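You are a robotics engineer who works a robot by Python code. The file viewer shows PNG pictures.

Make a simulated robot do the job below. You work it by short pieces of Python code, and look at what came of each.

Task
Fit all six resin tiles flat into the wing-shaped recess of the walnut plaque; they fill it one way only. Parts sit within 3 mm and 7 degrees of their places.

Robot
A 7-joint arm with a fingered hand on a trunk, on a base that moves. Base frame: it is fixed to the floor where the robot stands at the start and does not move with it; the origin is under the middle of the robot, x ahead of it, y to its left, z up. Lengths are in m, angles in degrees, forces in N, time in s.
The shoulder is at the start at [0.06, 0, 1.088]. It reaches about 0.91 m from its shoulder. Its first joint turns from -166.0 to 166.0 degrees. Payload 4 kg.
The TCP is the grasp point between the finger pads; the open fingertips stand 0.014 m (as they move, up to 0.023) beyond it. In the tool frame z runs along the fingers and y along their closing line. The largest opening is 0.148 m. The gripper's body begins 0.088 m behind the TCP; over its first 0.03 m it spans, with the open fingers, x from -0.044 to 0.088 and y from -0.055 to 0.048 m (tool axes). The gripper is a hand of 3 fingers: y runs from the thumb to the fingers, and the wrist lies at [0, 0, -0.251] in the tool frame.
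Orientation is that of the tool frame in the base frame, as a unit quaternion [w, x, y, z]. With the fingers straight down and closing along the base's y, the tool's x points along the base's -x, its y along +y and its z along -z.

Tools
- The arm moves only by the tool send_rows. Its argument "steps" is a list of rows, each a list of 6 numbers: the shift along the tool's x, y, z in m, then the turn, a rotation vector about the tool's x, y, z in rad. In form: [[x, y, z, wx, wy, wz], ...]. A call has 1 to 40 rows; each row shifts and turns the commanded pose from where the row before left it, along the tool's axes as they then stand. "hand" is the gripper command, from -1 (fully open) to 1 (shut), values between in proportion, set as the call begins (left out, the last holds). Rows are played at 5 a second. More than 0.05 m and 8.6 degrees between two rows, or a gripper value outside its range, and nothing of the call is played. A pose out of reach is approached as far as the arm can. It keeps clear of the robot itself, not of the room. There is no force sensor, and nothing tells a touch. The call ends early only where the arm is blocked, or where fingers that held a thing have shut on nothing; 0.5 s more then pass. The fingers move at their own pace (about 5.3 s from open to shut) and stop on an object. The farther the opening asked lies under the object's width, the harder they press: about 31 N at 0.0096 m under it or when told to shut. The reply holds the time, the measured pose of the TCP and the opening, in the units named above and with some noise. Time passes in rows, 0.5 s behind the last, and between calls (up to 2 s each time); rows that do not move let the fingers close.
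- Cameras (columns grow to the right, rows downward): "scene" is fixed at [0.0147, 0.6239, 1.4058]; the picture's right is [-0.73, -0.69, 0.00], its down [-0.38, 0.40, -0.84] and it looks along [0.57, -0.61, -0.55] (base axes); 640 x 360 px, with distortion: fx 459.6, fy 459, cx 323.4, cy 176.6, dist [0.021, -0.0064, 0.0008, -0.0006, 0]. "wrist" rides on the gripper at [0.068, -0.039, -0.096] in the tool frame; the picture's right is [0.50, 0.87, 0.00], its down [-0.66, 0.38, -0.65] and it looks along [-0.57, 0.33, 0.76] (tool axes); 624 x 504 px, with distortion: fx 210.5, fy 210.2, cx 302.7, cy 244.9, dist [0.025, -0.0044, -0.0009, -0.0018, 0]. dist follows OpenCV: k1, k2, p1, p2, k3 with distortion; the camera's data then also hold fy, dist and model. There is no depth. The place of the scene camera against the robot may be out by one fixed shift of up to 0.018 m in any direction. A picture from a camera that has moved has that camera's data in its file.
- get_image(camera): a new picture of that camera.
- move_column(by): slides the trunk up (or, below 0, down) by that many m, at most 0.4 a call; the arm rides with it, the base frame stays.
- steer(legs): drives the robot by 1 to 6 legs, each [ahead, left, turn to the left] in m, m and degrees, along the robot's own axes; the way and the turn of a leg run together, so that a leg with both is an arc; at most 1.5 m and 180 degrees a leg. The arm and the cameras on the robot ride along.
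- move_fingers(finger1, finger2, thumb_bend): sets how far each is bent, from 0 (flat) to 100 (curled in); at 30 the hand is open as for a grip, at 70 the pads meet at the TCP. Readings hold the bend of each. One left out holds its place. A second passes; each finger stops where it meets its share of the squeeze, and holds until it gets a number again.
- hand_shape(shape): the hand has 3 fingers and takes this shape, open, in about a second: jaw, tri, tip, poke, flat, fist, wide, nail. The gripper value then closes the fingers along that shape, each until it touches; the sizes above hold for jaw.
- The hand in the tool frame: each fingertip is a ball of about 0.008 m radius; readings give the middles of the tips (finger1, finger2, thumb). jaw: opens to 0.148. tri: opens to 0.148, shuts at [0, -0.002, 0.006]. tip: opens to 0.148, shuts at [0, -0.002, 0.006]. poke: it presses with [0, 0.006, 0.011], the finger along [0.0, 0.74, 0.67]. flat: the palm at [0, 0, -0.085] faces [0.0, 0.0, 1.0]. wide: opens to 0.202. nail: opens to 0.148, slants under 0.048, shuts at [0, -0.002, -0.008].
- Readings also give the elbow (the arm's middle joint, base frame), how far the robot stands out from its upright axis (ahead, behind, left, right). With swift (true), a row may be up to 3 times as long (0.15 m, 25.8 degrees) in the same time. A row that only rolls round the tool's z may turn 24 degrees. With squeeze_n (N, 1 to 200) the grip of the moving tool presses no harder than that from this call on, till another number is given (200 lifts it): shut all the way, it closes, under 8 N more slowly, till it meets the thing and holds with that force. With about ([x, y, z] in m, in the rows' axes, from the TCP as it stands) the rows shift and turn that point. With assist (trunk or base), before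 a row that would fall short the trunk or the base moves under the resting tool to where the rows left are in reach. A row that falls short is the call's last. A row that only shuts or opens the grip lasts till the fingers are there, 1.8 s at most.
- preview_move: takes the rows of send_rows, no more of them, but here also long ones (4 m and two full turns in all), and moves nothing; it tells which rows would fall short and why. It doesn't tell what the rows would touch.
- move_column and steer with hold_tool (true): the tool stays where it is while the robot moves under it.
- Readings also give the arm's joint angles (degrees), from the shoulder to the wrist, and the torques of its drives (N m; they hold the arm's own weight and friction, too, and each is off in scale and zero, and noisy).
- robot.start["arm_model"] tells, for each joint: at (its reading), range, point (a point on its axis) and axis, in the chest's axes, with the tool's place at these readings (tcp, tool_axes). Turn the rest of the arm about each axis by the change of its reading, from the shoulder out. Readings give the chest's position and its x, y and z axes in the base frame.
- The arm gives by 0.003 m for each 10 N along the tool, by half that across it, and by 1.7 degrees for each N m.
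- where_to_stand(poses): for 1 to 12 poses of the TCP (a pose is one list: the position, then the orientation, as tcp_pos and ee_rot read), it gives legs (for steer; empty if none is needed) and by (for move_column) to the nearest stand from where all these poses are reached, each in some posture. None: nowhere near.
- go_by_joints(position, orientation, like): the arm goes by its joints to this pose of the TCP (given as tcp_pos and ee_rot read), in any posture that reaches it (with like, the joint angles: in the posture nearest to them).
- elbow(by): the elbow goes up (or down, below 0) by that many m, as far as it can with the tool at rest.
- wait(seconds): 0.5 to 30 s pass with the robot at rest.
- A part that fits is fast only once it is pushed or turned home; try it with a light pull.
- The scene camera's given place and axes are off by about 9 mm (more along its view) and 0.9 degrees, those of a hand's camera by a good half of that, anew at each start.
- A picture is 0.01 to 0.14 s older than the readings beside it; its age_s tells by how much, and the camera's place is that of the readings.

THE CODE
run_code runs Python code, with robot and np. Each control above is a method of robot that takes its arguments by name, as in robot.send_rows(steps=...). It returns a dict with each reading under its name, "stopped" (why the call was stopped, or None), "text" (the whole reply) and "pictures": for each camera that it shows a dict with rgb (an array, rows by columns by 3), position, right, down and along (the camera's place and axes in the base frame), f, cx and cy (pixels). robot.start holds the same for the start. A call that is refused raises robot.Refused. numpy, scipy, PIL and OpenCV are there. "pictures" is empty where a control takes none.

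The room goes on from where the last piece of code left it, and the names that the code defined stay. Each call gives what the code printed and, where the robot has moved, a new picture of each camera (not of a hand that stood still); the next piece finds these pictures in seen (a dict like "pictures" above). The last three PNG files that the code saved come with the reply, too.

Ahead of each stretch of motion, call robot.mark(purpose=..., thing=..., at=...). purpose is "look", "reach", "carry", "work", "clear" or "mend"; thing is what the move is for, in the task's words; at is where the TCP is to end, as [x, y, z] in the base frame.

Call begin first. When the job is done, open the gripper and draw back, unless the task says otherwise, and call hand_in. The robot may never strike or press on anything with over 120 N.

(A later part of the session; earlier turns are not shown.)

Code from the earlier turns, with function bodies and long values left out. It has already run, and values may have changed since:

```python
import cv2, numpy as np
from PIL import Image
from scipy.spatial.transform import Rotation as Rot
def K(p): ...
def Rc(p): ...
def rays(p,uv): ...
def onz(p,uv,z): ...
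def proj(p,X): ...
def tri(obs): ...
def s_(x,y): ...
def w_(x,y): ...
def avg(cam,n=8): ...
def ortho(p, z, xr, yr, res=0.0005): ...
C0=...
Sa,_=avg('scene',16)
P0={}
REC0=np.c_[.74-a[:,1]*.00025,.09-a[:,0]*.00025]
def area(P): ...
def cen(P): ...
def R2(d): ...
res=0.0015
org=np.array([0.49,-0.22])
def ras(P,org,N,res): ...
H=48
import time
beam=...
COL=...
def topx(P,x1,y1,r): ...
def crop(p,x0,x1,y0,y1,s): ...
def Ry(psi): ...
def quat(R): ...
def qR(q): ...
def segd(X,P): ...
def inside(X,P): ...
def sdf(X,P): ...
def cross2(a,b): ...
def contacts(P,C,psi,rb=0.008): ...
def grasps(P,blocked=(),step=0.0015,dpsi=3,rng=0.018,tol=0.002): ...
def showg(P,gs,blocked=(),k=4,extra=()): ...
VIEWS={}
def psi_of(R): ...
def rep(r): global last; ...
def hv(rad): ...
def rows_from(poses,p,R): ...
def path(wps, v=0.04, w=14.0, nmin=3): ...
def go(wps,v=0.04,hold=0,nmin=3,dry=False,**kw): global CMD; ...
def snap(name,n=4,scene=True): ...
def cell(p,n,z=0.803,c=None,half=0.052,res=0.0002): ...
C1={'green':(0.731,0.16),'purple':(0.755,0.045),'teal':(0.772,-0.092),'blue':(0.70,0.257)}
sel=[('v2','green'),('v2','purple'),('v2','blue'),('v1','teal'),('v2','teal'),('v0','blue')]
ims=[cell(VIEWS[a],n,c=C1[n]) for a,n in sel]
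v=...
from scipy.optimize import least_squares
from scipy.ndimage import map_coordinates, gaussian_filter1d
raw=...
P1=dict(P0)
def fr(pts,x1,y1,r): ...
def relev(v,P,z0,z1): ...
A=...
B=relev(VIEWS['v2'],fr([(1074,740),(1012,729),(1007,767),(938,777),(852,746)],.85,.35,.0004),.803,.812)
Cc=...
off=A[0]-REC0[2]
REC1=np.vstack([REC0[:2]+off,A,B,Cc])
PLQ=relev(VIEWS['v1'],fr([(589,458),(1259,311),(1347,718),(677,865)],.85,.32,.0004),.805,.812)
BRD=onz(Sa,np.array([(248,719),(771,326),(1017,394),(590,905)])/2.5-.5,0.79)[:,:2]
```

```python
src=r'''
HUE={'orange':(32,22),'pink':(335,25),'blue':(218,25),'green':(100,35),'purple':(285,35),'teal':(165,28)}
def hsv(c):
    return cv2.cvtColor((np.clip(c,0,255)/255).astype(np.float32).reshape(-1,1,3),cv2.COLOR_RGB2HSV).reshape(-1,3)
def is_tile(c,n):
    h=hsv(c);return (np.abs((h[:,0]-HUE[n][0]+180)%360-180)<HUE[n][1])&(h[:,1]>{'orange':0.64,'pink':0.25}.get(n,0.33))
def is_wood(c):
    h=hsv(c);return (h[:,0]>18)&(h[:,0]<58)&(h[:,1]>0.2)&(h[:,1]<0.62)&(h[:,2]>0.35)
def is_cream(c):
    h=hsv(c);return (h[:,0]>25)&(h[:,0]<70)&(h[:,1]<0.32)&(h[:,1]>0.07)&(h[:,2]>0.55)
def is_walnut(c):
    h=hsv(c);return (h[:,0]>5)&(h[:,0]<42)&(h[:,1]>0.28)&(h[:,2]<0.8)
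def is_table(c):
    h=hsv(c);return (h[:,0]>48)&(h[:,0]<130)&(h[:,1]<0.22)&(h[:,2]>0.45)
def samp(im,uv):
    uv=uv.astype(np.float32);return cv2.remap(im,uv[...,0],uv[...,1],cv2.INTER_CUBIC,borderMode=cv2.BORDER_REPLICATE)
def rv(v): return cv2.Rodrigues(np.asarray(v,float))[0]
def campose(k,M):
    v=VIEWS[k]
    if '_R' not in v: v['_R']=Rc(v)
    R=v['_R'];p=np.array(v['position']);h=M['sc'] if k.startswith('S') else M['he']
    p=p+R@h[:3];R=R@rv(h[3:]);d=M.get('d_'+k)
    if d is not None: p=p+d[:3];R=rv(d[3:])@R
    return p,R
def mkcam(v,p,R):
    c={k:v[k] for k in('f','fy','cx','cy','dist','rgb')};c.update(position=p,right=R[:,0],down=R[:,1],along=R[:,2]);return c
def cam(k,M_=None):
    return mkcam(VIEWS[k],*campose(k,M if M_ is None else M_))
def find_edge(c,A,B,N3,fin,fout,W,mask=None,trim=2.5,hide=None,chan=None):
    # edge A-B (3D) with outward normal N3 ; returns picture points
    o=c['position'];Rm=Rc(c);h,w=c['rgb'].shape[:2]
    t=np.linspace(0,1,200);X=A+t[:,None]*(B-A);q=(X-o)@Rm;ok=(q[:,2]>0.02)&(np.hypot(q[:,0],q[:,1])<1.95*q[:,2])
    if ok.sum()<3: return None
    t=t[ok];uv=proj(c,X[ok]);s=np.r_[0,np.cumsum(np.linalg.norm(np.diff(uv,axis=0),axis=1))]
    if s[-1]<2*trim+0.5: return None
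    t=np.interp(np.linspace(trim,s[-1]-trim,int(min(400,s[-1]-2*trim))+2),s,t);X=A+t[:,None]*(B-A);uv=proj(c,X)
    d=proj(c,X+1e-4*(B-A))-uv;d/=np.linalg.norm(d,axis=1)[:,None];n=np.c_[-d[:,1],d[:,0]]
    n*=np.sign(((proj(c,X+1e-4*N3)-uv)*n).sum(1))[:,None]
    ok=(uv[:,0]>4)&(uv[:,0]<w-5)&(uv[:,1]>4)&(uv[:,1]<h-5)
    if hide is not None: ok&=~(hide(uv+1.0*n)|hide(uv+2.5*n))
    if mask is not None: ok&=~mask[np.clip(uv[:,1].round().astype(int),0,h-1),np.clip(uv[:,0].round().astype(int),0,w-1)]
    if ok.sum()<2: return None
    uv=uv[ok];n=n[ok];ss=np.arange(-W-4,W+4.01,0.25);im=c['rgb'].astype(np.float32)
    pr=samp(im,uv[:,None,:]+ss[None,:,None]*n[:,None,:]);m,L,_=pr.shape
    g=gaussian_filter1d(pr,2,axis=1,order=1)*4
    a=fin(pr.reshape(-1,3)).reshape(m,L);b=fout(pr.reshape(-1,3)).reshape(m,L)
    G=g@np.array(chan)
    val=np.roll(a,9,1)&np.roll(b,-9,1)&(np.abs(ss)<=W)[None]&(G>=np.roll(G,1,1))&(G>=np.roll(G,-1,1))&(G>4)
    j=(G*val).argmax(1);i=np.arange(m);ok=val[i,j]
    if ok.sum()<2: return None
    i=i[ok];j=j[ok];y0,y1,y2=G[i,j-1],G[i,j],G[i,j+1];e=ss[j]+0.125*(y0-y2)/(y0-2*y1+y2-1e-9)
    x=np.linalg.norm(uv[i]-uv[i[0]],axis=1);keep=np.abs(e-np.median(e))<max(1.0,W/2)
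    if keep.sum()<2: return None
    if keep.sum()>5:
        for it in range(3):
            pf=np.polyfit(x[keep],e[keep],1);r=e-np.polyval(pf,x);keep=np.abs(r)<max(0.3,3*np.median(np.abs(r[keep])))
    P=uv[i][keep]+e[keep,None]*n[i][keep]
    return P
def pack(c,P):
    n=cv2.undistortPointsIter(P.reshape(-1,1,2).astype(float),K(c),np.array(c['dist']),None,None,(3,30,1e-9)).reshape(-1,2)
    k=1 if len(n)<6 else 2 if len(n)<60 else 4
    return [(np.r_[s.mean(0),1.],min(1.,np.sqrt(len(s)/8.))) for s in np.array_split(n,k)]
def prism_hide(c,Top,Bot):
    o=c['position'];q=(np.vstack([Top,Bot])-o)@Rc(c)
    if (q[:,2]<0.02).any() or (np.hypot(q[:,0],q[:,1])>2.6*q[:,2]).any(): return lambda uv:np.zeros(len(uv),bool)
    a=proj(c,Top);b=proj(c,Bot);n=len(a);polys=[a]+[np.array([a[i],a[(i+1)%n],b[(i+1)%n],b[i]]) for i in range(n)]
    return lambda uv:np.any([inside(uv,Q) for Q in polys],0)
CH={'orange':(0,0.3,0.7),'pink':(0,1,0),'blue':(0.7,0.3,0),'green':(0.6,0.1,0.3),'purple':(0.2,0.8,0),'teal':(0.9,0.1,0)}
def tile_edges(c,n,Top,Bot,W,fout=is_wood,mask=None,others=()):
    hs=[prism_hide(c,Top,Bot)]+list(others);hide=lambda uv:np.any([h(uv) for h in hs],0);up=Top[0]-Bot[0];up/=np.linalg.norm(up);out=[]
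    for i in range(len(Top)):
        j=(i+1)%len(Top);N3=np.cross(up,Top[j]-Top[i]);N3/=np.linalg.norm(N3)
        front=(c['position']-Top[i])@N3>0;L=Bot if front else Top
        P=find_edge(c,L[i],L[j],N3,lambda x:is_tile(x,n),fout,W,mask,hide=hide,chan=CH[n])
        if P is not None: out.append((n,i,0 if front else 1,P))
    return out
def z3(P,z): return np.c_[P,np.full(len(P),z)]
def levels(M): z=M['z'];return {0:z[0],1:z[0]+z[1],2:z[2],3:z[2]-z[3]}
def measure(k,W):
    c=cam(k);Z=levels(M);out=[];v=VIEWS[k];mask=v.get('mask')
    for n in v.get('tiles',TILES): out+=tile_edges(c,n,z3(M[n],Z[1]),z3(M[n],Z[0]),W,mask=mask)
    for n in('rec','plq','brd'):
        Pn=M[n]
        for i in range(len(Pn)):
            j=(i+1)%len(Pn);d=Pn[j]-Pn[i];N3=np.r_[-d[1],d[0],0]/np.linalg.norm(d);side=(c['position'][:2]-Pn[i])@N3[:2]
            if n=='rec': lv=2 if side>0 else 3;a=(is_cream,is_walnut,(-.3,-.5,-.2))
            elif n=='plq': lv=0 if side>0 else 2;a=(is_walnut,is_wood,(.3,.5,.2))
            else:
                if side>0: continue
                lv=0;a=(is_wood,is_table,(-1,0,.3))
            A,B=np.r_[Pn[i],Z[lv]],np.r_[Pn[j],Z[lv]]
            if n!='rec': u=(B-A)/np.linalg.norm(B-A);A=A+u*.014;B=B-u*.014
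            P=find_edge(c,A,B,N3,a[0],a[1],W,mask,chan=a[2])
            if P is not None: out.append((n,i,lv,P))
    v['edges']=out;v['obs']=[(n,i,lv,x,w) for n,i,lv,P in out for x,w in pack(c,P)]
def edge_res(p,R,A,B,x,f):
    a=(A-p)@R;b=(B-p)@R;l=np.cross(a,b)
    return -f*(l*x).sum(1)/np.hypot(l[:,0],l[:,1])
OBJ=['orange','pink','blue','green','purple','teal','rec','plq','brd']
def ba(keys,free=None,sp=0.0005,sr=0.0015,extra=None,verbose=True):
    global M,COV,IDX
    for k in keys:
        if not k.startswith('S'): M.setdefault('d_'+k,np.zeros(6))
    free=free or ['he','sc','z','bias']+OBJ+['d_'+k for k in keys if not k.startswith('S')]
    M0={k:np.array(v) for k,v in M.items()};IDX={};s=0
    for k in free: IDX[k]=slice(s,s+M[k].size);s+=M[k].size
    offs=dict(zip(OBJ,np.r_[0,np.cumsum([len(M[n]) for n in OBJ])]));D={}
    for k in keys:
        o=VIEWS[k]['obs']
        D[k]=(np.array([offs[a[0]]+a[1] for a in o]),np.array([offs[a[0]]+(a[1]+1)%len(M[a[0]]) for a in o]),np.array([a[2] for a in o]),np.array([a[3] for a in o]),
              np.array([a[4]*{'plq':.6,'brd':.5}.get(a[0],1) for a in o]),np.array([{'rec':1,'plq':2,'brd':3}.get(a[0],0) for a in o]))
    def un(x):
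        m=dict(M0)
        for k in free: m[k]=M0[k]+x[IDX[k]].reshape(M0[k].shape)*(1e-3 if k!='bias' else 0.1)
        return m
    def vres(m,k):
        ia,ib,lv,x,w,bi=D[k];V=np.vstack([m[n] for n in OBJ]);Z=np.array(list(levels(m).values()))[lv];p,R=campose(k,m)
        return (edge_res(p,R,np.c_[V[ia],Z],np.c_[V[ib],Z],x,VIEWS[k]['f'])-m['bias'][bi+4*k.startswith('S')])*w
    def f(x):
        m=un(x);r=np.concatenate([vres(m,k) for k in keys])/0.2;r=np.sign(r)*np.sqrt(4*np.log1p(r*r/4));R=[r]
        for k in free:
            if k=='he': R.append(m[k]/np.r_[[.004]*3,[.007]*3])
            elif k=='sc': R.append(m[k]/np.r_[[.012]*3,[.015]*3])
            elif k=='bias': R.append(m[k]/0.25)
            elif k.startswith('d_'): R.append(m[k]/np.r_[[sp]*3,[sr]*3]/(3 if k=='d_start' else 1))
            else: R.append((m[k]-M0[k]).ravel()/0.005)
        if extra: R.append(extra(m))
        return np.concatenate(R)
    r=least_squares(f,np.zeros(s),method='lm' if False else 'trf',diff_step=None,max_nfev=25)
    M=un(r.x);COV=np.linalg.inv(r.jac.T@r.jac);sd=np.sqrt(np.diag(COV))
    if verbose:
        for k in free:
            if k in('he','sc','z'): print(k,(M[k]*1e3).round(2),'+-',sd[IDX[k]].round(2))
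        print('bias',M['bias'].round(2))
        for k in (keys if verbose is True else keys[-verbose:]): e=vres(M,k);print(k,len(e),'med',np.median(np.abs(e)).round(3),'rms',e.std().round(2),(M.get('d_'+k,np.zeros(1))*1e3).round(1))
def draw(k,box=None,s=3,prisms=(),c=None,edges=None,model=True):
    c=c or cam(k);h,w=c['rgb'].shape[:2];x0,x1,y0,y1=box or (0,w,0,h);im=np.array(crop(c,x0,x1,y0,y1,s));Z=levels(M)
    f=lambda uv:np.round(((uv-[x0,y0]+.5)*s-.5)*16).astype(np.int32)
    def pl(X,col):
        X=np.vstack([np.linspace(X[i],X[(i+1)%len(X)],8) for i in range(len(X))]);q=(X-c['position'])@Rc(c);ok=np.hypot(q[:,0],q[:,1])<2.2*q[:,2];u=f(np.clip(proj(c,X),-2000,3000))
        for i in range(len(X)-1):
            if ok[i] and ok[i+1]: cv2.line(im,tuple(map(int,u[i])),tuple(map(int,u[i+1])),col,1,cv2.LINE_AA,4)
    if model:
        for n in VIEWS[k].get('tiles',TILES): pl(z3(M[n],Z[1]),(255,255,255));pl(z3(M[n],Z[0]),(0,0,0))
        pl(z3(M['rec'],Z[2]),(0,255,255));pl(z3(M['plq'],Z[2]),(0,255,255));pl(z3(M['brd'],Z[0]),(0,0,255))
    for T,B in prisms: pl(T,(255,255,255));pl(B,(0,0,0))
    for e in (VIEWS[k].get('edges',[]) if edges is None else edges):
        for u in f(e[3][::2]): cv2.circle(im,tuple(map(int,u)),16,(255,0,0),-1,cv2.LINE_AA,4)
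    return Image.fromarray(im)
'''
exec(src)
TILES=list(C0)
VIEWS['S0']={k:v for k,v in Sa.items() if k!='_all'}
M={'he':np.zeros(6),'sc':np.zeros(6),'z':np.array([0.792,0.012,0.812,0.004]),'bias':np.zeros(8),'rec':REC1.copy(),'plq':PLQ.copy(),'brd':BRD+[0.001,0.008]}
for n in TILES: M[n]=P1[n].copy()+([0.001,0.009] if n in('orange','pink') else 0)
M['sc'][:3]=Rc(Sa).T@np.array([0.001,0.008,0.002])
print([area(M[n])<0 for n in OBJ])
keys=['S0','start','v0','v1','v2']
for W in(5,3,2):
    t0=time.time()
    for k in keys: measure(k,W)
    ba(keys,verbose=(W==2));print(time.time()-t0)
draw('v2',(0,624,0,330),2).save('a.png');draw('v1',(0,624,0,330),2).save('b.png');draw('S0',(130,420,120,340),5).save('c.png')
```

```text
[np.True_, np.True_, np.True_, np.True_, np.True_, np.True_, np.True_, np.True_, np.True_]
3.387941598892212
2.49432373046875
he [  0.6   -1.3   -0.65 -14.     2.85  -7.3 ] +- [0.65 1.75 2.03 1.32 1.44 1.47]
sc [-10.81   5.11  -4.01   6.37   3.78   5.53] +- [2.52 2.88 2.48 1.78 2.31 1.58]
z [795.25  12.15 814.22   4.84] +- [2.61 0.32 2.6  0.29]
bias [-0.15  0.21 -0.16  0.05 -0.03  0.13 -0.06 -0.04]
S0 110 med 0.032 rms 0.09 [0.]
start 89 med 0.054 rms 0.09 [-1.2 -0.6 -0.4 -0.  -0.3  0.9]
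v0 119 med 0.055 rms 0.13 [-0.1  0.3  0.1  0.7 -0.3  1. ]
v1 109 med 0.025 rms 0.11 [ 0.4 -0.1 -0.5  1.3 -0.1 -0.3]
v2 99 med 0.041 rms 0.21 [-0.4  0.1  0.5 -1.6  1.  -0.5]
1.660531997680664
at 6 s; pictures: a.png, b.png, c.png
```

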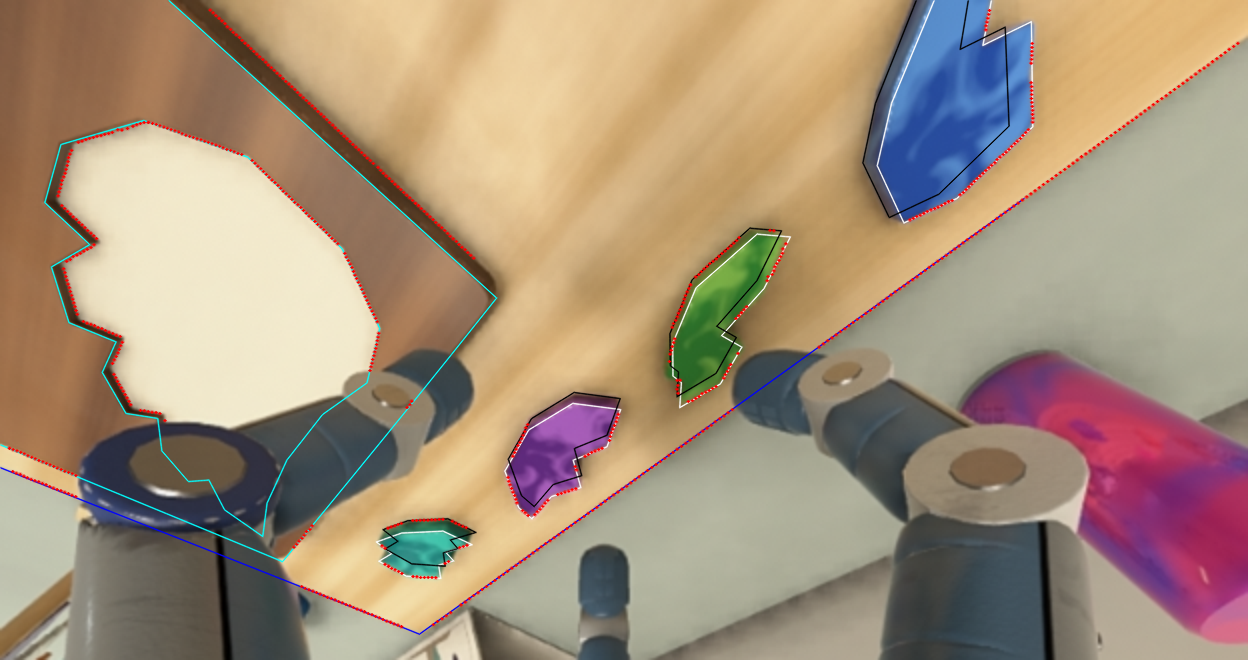

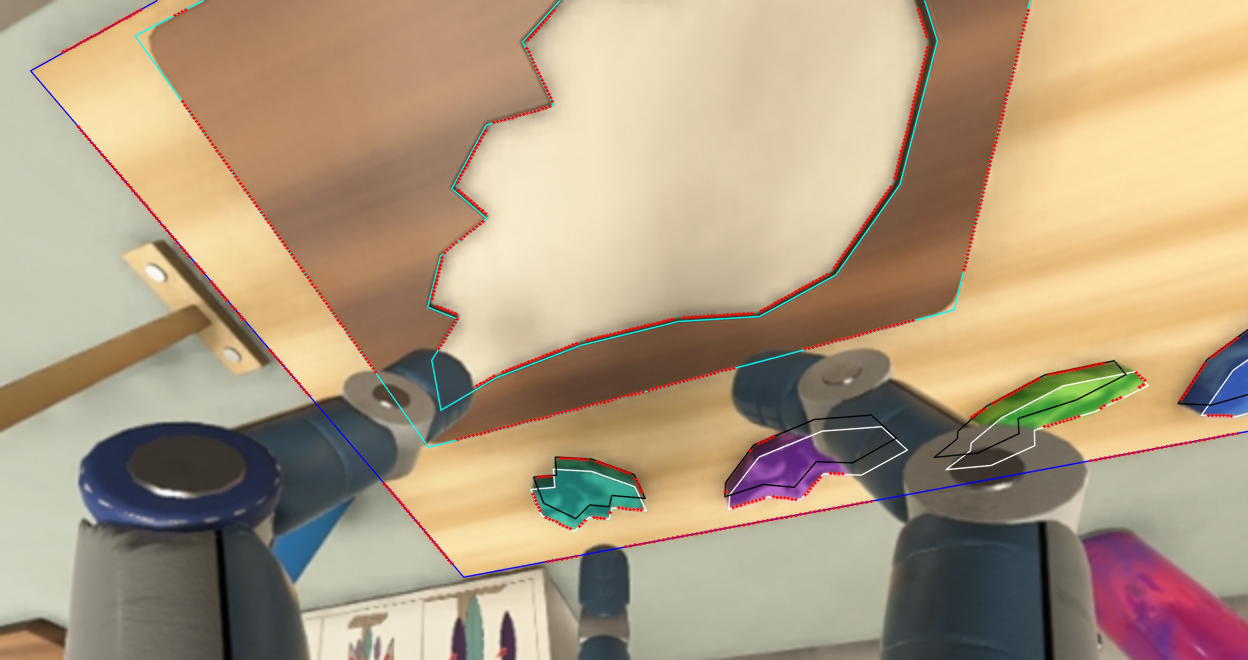

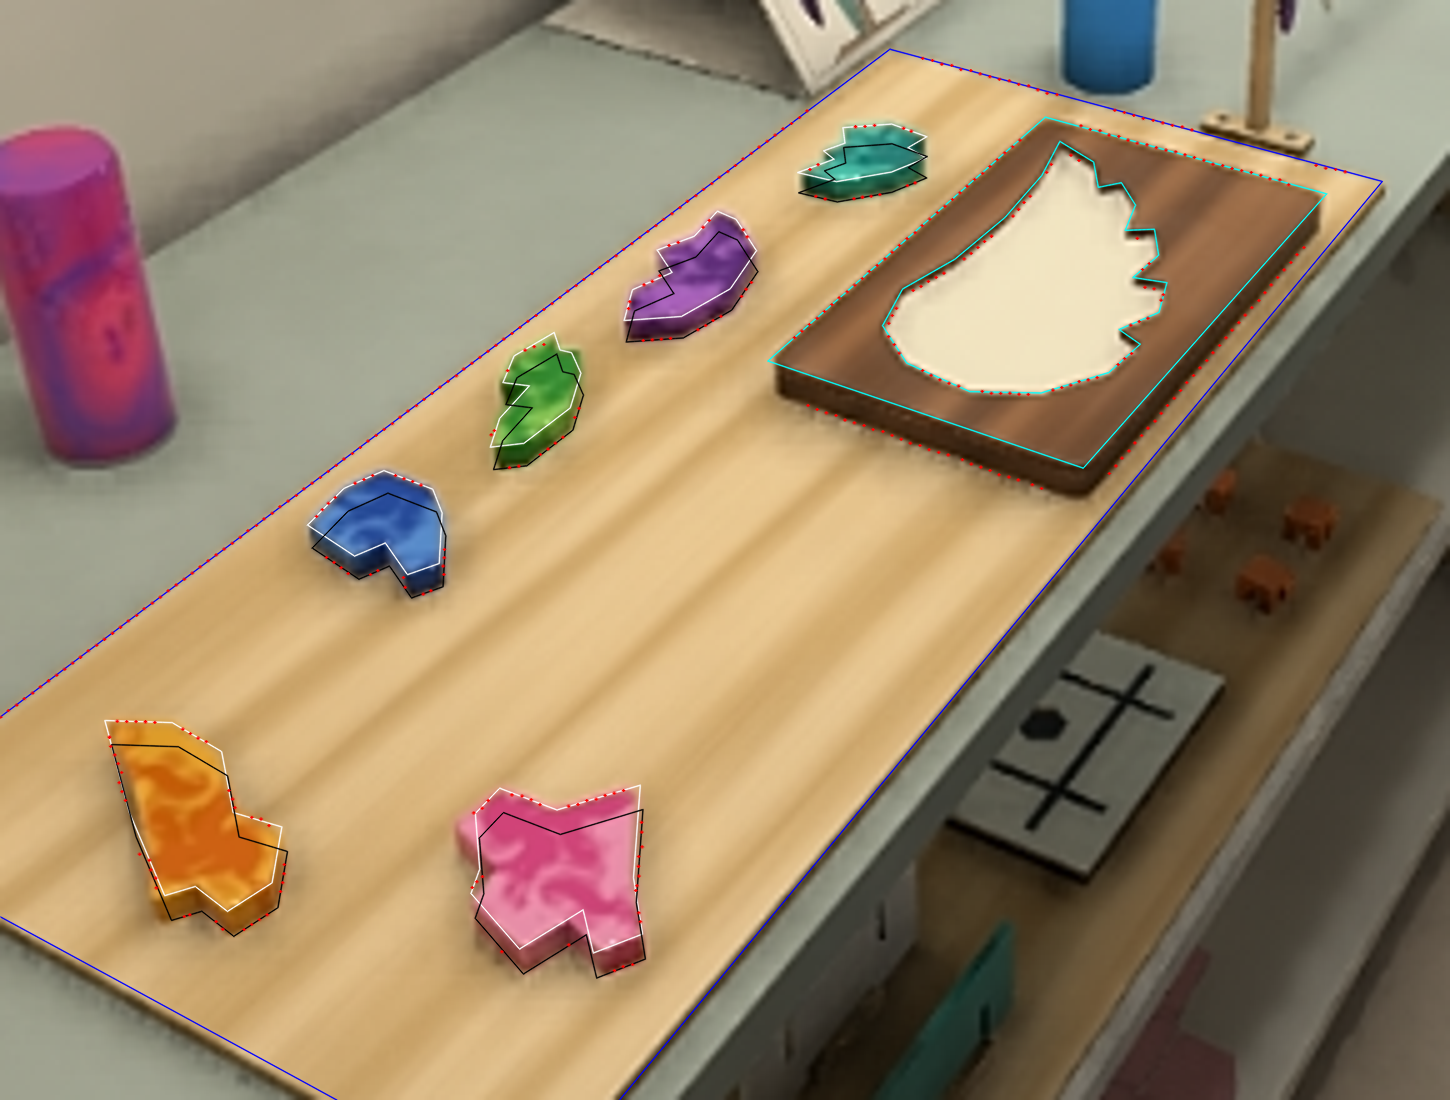

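```python
def is_wood(c):
    h=hsv(c);return (h[:,0]>14)&(h[:,0]<62)&(h[:,1]>0.12)&(h[:,1]<0.66)&(h[:,2]>0.25)
def is_wood2(c): return is_wood(c)
exec(src[src.index('def tile_edges'):src.index('def z3')])
def recal(k,P,z0,z1): return onz(cam(k),proj(VIEWS[k],z3(P,z0)),z1)[:,:2]
zt=levels(M)[1]
for n,k,z in[('orange','S0',.801),('pink','S0',.801),('green','v2',.803),('purple','v2',.803),('blue','v2',.803),('teal','v1',.803)]: M[n]=recal(k,P1[n],z,zt)
VIEWS['start']['tiles']=[];VIEWS['v0']['tiles']=['teal','purple','green','blue']
for W in(1.5,1.5):
    for k in keys: measure(k,W*(2 if k in('v2',) else 1))
    ba(keys,verbose=False)
ba(keys)
def dens(P,step=0.003,trim=0.003):
    o=[]
    for i in range(len(P)):
        a,b=P[i],P[(i+1)%len(P)];L=np.linalg.norm(b-a)
        if L>2*trim: o.append(a+np.linspace(trim/L,1-trim/L,max(2,int(L/step)))[:,None]*(b-a))
    return np.vstack(o)
def placed(n,s,P=None): return ((M[n] if P is None else P)-cen(M[n]))@R2(s[2]).T+s[:2]
def solve(SOL):
    D={n:dens(M[n]) for n in TILES}
    def f(x,det=False):
        S={n:np.r_[x[3*i:3*i+2]*1e-3,x[3*i+2]] for i,n in enumerate(TILES)};Q={n:placed(n,S[n]) for n in TILES};R=[]
        for n in TILES:
            X=placed(n,S[n],D[n]);d=np.array([-sdf(X,M['rec'])*1e3-x[18]]+[sdf(X,Q[m])*1e3-x[19] for m in TILES if m!=n]);R.append(d.min(0))
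        return (S,R) if det else np.concatenate(R)
    r=least_squares(f,np.r_[np.concatenate([SOL[n]*[1e3,1e3,1] for n in TILES]),1,1.5],loss='soft_l1',f_scale=0.3)
    S,R=f(r.x,True);print('gap wall, tile',r.x[18:].round(2))
    for n,e in zip(TILES,R): print(n,S[n].round(4),'rms',e.std().round(2))
    return S
s0=beam[1][1];SOL={n:np.r_[org+(np.array(l[::-1])+H)*res+[0.001,0.007],a] for n,(a,l) in s0.items()}
SOL=solve(SOL)
def showsol(SOL,balls=()):
    im=np.full((900,1200,3),255,np.uint8);f=lambda P:(topx(np.asarray(P).reshape(-1,2),.71,.06,.0002)*16).astype(np.int32)
    for n in SOL: cv2.fillPoly(im,[f(placed(n,SOL[n]))],COL[n],cv2.LINE_AA,4)
    cv2.polylines(im,[f(M['rec'])],True,(0,0,0),1,cv2.LINE_AA,4)
    for n,X in balls:
        for u in f(X): cv2.circle(im,tuple(map(int,u)),640,(0,0,0),4,cv2.LINE_AA,4);cv2.circle(im,tuple(map(int,u)),640,COL[n],2,cv2.LINE_AA,4)
    return Image.fromarray(im)
showsol(SOL).save('a.png');draw('v2',(160,560,0,310),3).save('b.png')
```

```text
he [  0.41  -0.55  -0.65 -14.47   2.46  -7.07] +- [0.66 1.76 2.03 1.4  1.47 1.58]
sc [-9.86  4.57 -2.7   6.78  2.76  6.37] +- [3.03 3.06 2.6  2.05 2.78 1.72]
z [795.9   12.61 814.92   4.83] +- [2.61 0.32 2.6  0.3 ]
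bias [-0.12  0.2  -0.17  0.04 -0.03  0.12 -0.07 -0.01]
S0 109 med 0.025 rms 0.09 [0.]
start 55 med 0.051 rms 0.07 [-0.6 -0.4 -0.1 -0.7  0.9  0.5]
v0 98 med 0.052 rms 0.12 [-0.1  0.2  0.   0.5 -0.1  0.6]
v1 107 med 0.024 rms 0.12 [ 0.3 -0.1 -0.5  1.  -0.4 -0.2]
v2 101 med 0.051 rms 0.22 [-0.3  0.1  0.5 -1.5  0.7 -0.2]
gap wall, tile [-0.14  2.39]
orange [ 6.617000e-01 -1.119000e-01  3.092259e+02] rms 1.27
pink [ 6.36300e-01 -3.36000e-02  1.34087e+02] rms 0.5
blue [ 5.751000e-01 -2.590000e-02  1.673347e+02] rms 0.33
green [ 6.222000e-01 -1.154000e-01  1.880593e+02] rms 1.18
purple [6.063000e-01 1.450000e-02 2.470859e+02] rms 0.36
teal [ 5.925000e-01 -6.950000e-02  2.502672e+02] rms 0.86
at 6 s; pictures: a.png, b.png
```

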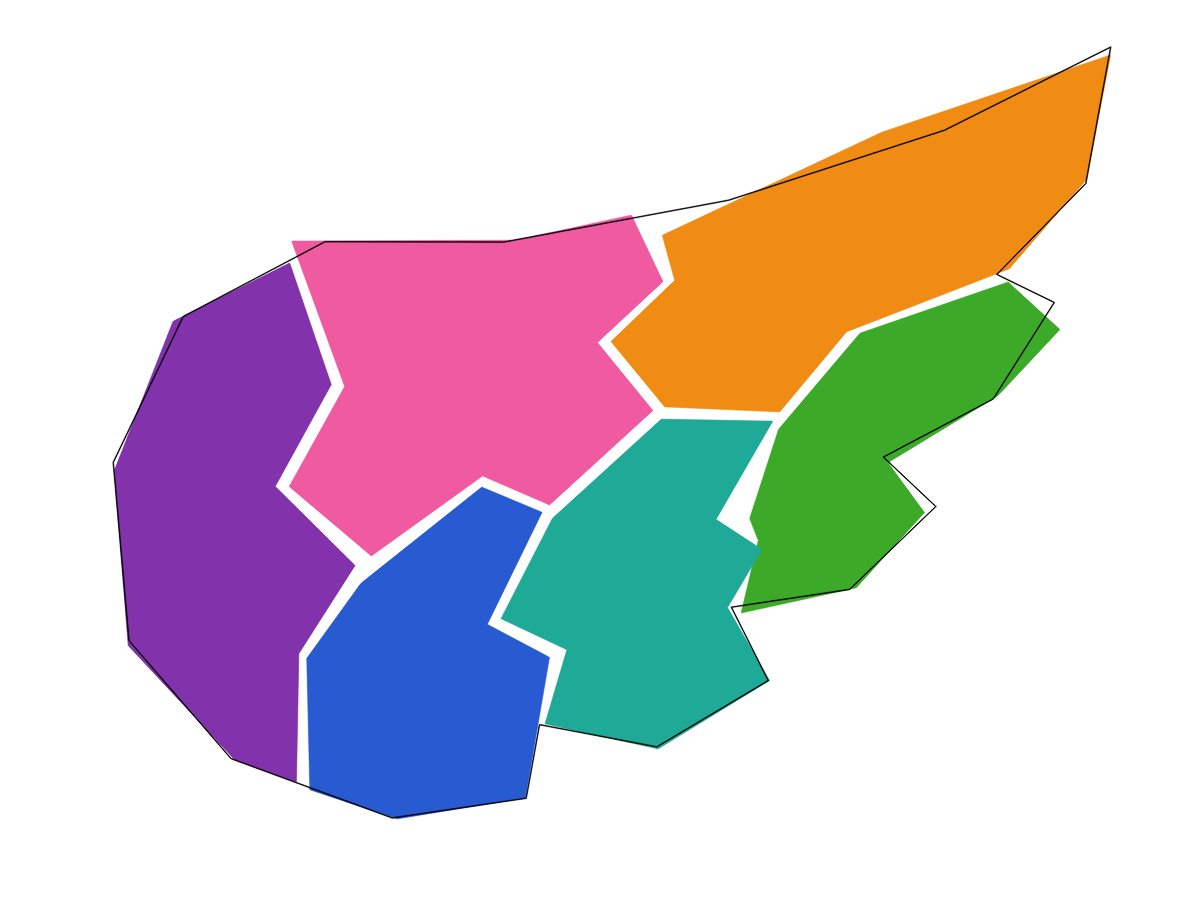

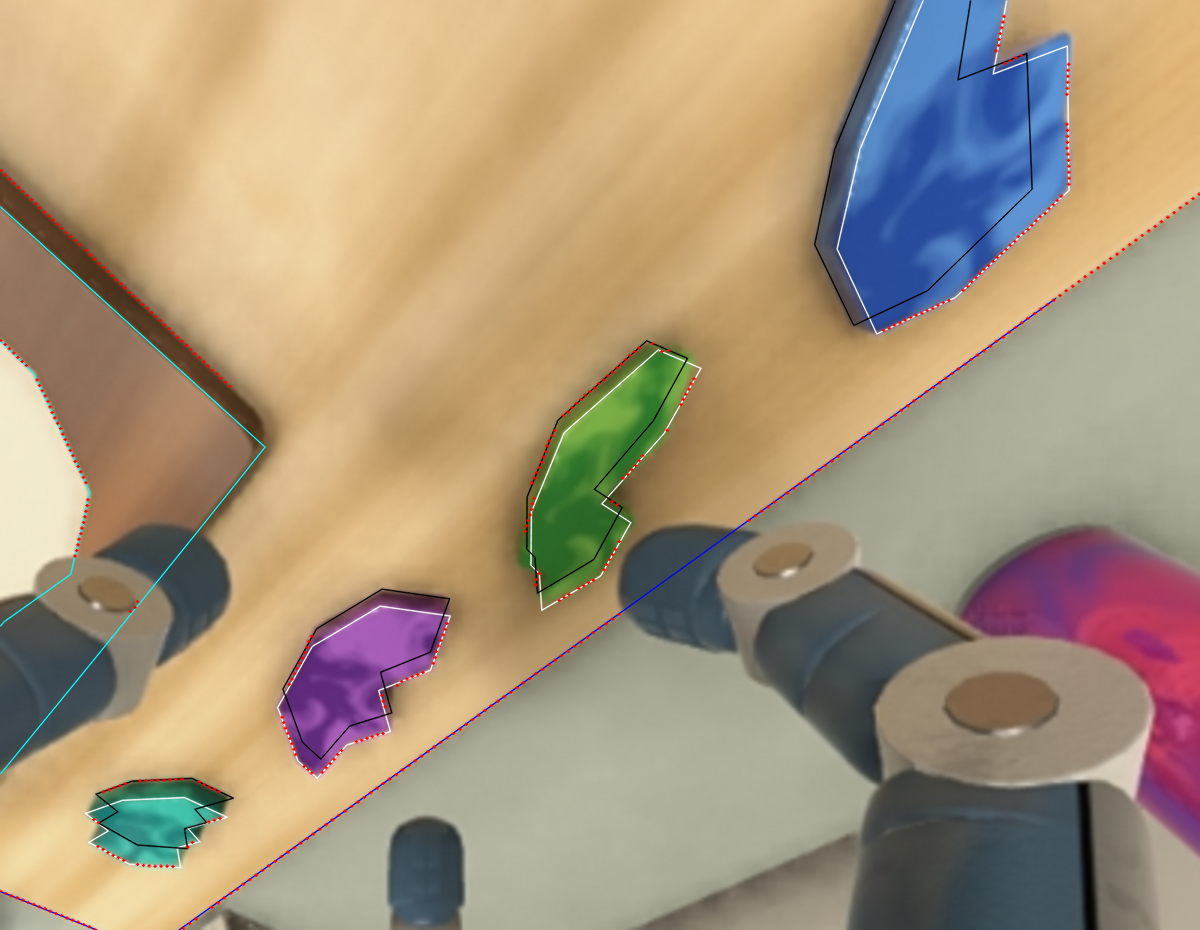

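```python
robot.mark(purpose='reach',thing='orange resin tile',at=[0.578,0.37,0.905])
go([(0.578,0.37,0.905,-24)])
v=snap('v3')
Image.fromarray(ortho(cam('v3'),zt,(0.44,0.76),(0.2,0.46),0.0003)).save('b.png')
C1['orange']=(0.622,0.405);C1['pink']=(0.5,0.323)
Image.fromarray(np.hstack([cell(cam('v3'),n,zt,C1[n],0.064,0.0002) for n in('orange','pink')])).save('a.png')
```

```text
rows 10 cmd [  0.578   0.37    0.905 -24.   ]
t 8.9 stop None tcp [0.5769, 0.3698, 0.9053] psi -24.24 z [ 3.9e-03 -8.0e-04 -1.0e+00] w 0.0769 bend [49.0, 49.0, 49.0] 
 tips [[0.0398, 0.0227, 0.0063], [-0.04, 0.0226, 0.0067], [0.0005, -0.0471, 0.0059]] 
 q [-34.3, 39.0, 12.3, 90.3, -10.1, 51.6, -15.5] tau [0.15, -16.5, 1.52, -4.53, 0.11, -0.04, -0.06] chest [0.1408, 0.0205, 1.0882]
at 9 s; pictures: scene, wrist, b.png, a.png
```

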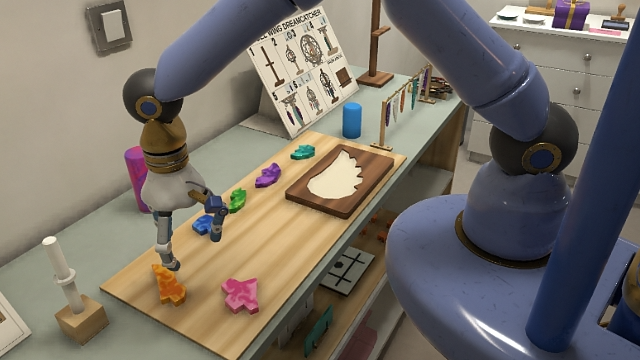

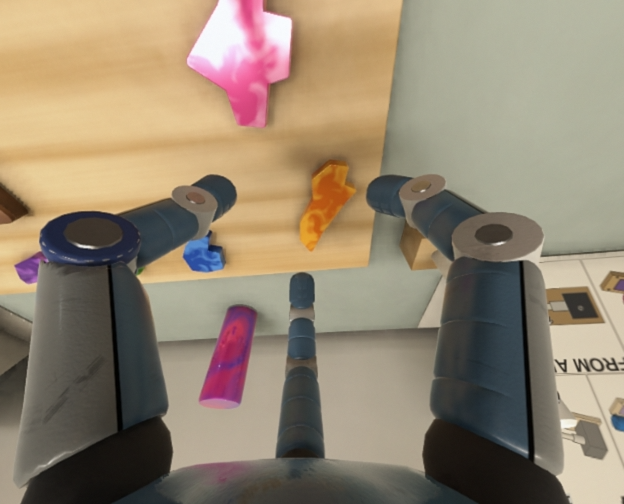

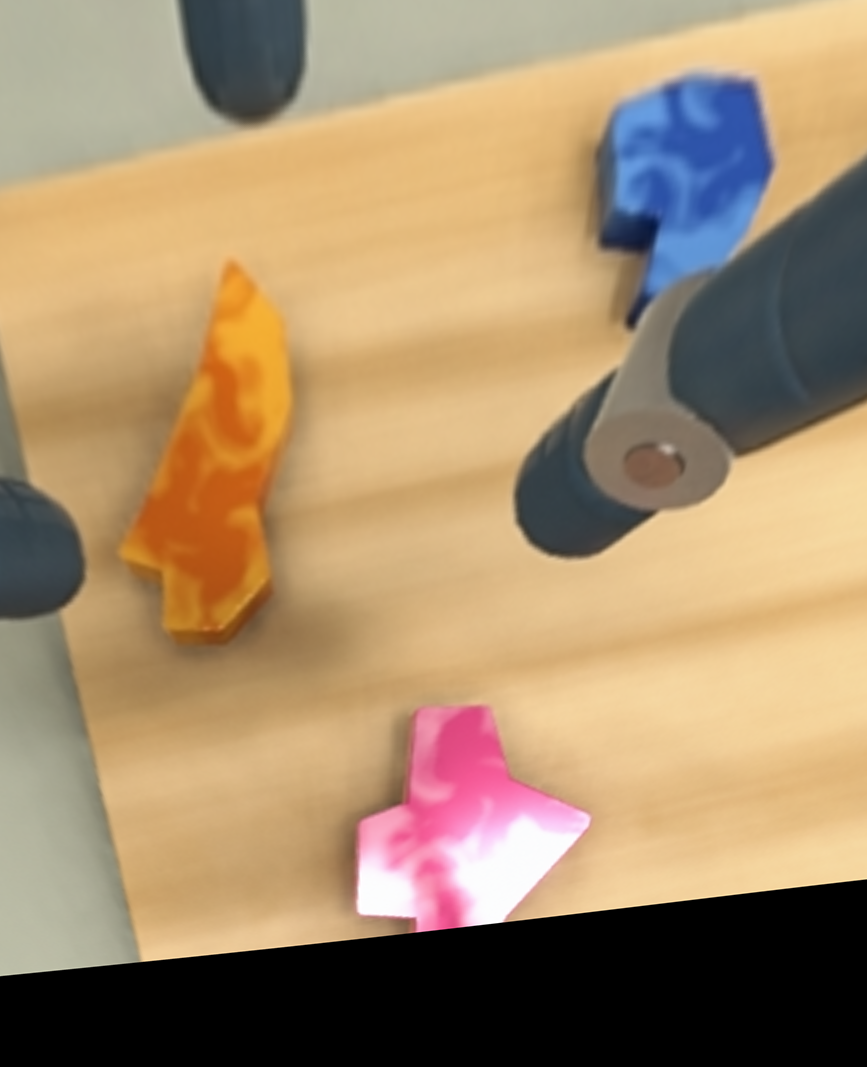

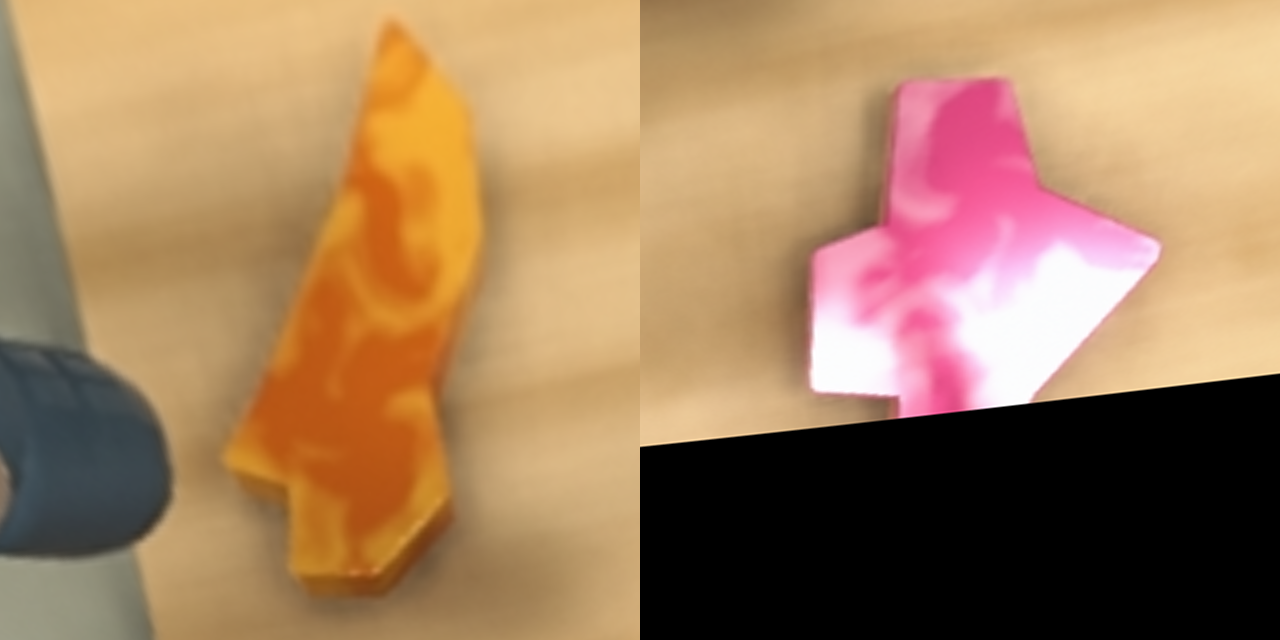

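```python
def fc(pts,ox,c,half=.064): a=np.array(pts,float)-[ox,0];return np.c_[c[0]+half-a[:,1]*.0002,c[1]+half-a[:,0]*.0002]
INIT={n:recal(k,P1[n],z,zt) for n,k,z in[('pink','S0',.801),('green','v2',.803),('purple','v2',.803),('blue','v2',.803),('teal','v1',.803)]}
INIT['orange']=fc([(387,12),(470,105),(484,236),(432,388),(449,498),(378,575),(290,572),(291,484),(222,461),(262,385),(338,195)],0,C1['orange'])
pk=fc([(899,80),(1008,77),(1037,185),(1168,247),(1025,408),(0,0),(0,0),(901,394),(811,392),(813,251),(887,224)],640,C1['pink'])
d=np.mean([pk[i]-INIT['pink'][i] for i in(0,1,2,3,7,8,9,10)],0);pk[5:7]=INIT['pink'][5:7]+d;INIT['pink']=pk
# camera in the tool frame, as given
Tc=[];Rq=[]
for k in('start','v0','v1','v2','v3'):
    v=VIEWS[k];R=qR(v['read']['ee_rot']);Tc.append(R.T@(v['position']-v['read']['tcp_pos']));Rq.append(R.T@Rc(v))
print(np.round(Tc,4),np.mean(Tc,0));RCT=Rot.from_matrix(Rq).mean().as_matrix();print(RCT.T.round(4))
e=np.array([-np.cos(np.pi/6),.5,0]);al=e*np.sin(np.radians(40.8))+np.array([0,0,np.cos(np.radians(40.8))]);ri=np.array([.5,np.cos(np.pi/6),0])
RCT=np.array([ri,np.cross(al,ri),al]).T;PCT=np.array([.0676,-.039,-.0963]);print(RCT.T.round(4))
def toolcam(v): h=M['he'];return mkcam(v,PCT+RCT@h[:3],RCT@rv(h[3:]))
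UVG=np.stack(np.meshgrid(np.arange(624),np.arange(504)),-1).reshape(-1,2)
def fmask(v):
    c=toolcam(v);d=rays(c,UVG);m=np.zeros(len(d),bool)
    for t in np.array(v['read']['fingertips']):
        r=np.hypot(*t[:2]);u=t[:2]/r;pip=np.r_[u*np.interp(r,[.01,.03,.047,.082],[.055,.064,.069,.069]),-.042];b=np.r_[u*.04,-.088]
        for A,B,r0,r1 in[(t,t+(pip-t)*.3,.009,.0135),(t+(pip-t)*.3,pip,.0135,.0145),(pip,b,.0145,.014)]:
            for s in np.linspace(0,1,8):
                q=A+s*(B-A)-c['position'];m|=(q@q-(d@q)**2)<(r0+s*(r1-r0))**2
    return m.reshape(504,624)
def circ(c,X,r):
    q=X-c['position'];L=np.linalg.norm(q);u=q/L;a=np.cross(u,[0.3,0.5,0.1]);a/=np.linalg.norm(a);b=np.cross(u,a);t=np.linspace(0,2*np.pi,40,endpoint=False)
    return X-u*r*r/L+r*np.sqrt(1-r*r/L/L)*(np.cos(t)[:,None]*a+np.sin(t)[:,None]*b)
for k in('start','v0','v1','v2','v3'): VIEWS[k]['mask']=fmask(VIEWS[k])
v=VIEWS['v3'];im=v['rgb'].copy();im[v['mask']]=im[v['mask']]*.7+[70,0,0];Image.fromarray(im.astype(np.uint8)).save('c.png')
c=toolcam(v);draw('v3',(165,445,160,320),5,[(circ(c,t,.008),circ(c,t,.0002)) for t in np.array(v['read']['fingertips'])],c=c,edges=[],model=False).save('a.png')
v=VIEWS['v0'];c=toolcam(v);draw('v0',(70,530,120,330),3,[(circ(c,t,.008),circ(c,t,.0002)) for t in np.array(v['read']['fingertips'])],c=c,edges=[],model=False).save('b.png')
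```

```text
[[ 0.0655 -0.0383 -0.0968]
 [ 0.0667 -0.038  -0.0964]
 [ 0.0674 -0.0373 -0.0977]
 [ 0.0683 -0.038  -0.0965]
 [ 0.0655 -0.0385 -0.0951]] [ 0.06668379 -0.03799682 -0.096499  ]
[[ 4.998e-01  8.661e-01 -4.000e-04]
 [-6.557e-01  3.781e-01 -6.535e-01]
 [-5.659e-01  3.269e-01  7.569e-01]]
[[ 0.5     0.866   0.    ]
 [-0.6556  0.3785 -0.6534]
 [-0.5659  0.3267  0.757 ]]
at 9 s; pictures: c.png, a.png, b.png
```

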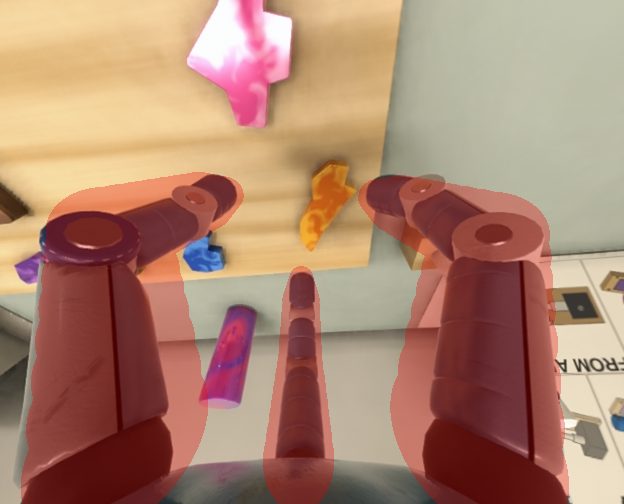

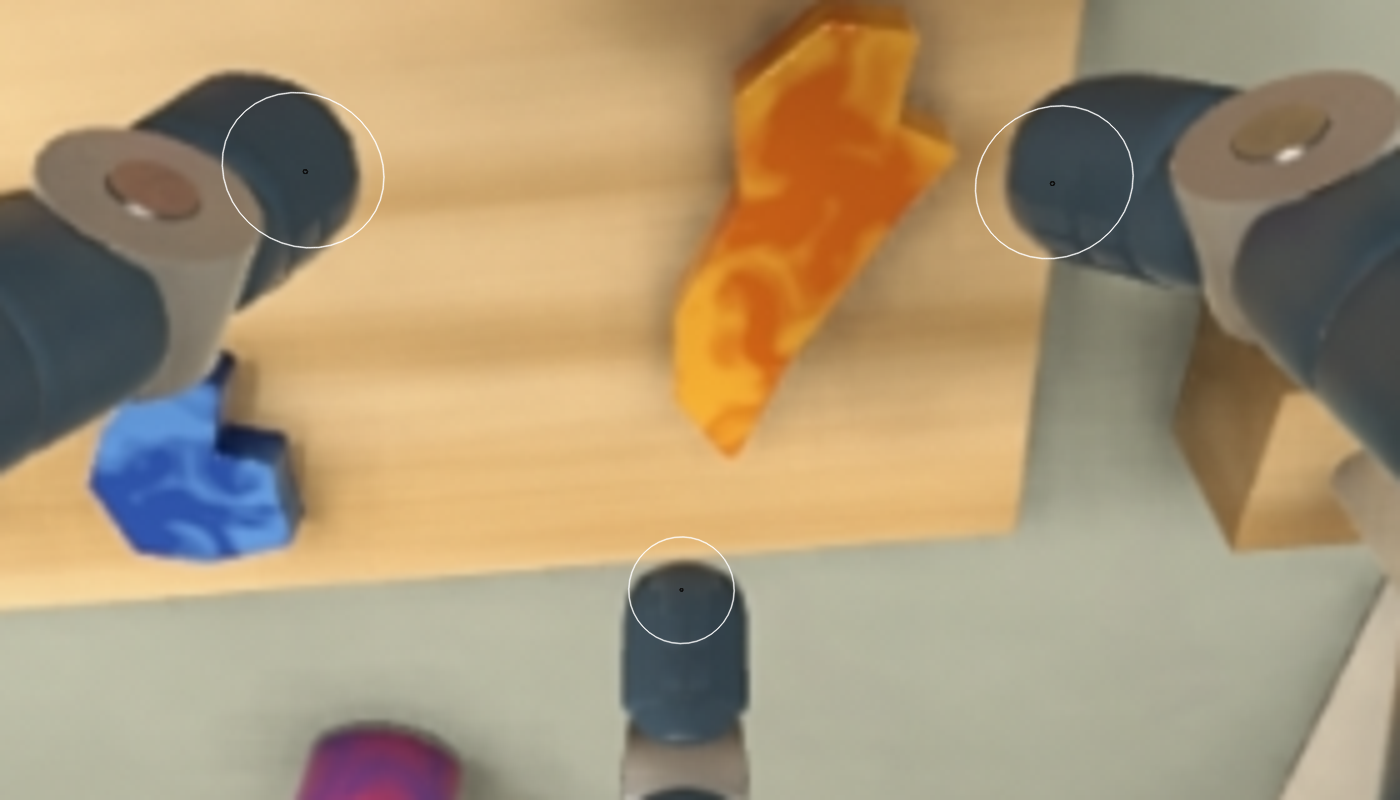

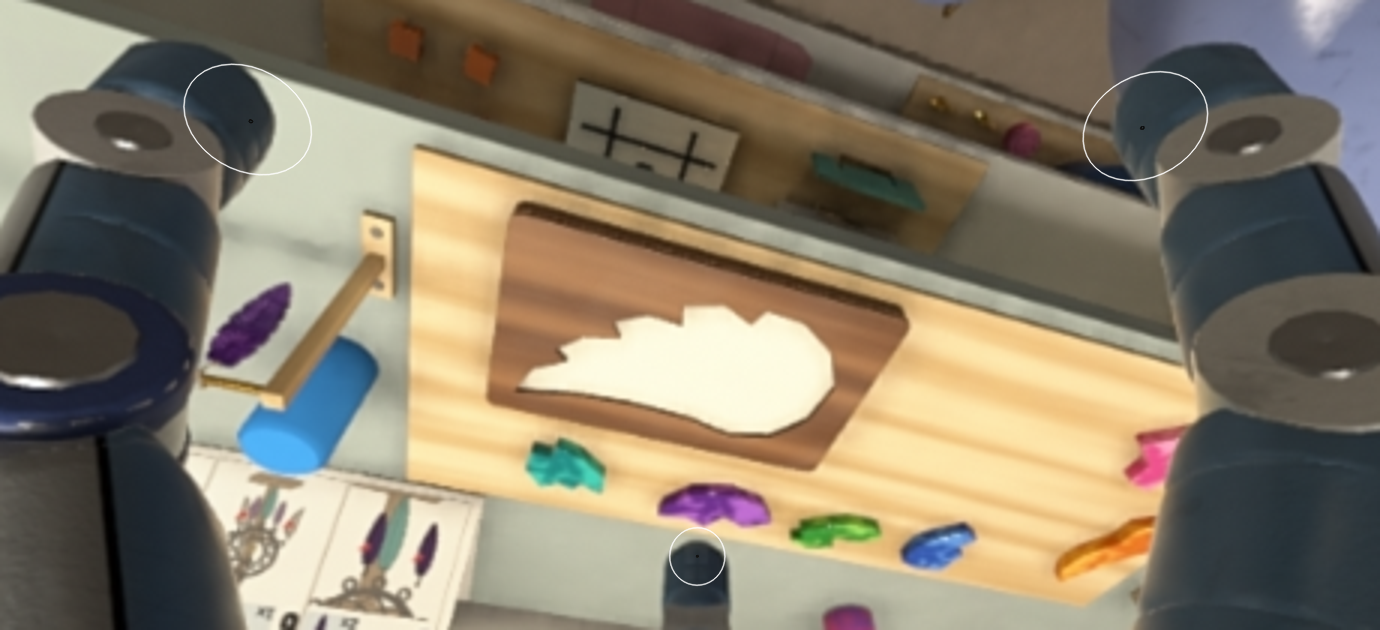

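```python
def tip_pts(v,cen_uv,dir_deg,span=75,R0=6,R1=30):
    a=np.radians(dir_deg+np.linspace(-span,span,31));n=np.c_[np.cos(a),np.sin(a)];ss=np.arange(R0,R1,.25)
    pr=samp(v['rgb'].astype(np.float32),np.array(cen_uv)[None,None]+ss[None,:,None]*n[:,None,:]);g=gaussian_filter1d(pr[...,0],2,axis=1,order=1)
    return np.array(cen_uv)+n*ss[g.argmax(1)][:,None]
TAZ=np.radians([30,150,270])
TP=[]
for k,items in[('v3',[(2,(218,192),-10),(0,(385,194),170),(1,(302,286),-90)]),('start',[(2,(137,155),-25),(0,(465,157),205),(1,(302,311),-90)])]:
    v=VIEWS[k];r=v['read']['width']/2+.008
    for i,uv,dd in items: TP.append((k,i,r,tip_pts(v,uv,dd,R1=18 if i==1 else 30)))
def ft(x,det=False):
    R=[]
    for k,i,r,P in TP:
        c=toolcam(VIEWS[k]);d=rays(c,P);q=np.r_[(r+x[4]*1e-3)*np.cos(TAZ[i]),(r+x[4]*1e-3)*np.sin(TAZ[i]),.006]-(PCT+x[:3]*1e-3)
        R.append((np.sqrt(q@q-(d@q)**2))*1e3-x[3])
    return R if det else np.concatenate(R)
for fixr in(0,1):
    r=least_squares(lambda x:np.r_[ft(x),100*fixr*x[4]],[0,0,0,8,0.],loss='soft_l1',f_scale=.2);print(r.x.round(2),[(e.mean().round(2),e.std().round(2)) for e in ft(r.x,True)])
print('he in tool',(RCT@M['he'][:3]*1e3).round(2))
x=r.x
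for k,box,s,fn in[('v3',(165,445,160,320),5,'a.png'),('start',(70,530,120,330),3,'b.png')]:
    v=VIEWS[k];c=toolcam(v);c['position']=PCT+x[:3]*1e-3
    draw(k,box,s,[(circ(c,np.r_[r_*np.cos(TAZ[i]),r_*np.sin(TAZ[i]),.006],x[3]*1e-3),)*2 for kk,i,r_,P in TP if kk==k],c=c,edges=[t for t in TP if t[0]==k],model=False).save(fn)
```

```text
[-1.6   1.65  5.64  9.16  2.18] [(np.float64(-0.09), np.float64(0.23)), (np.float64(0.11), np.float64(0.28)), (np.float64(0.04), np.float64(0.36)), (np.float64(-0.29), np.float64(0.39)), (np.float64(0.15), np.float64(0.21)), (np.float64(0.74), np.float64(1.43))]
[-3.21  2.57  7.45  8.41  0.  ] [(np.float64(-0.25), np.float64(0.32)), (np.float64(-0.05), np.float64(0.45)), (np.float64(-0.1), np.float64(0.5)), (np.float64(-0.04), np.float64(0.42)), (np.float64(0.39), np.float64(0.24)), (np.float64(0.91), np.float64(1.32))]
he in tool [ 0.93 -0.07 -0.13]
at 9 s; pictures: a.png, b.png
```

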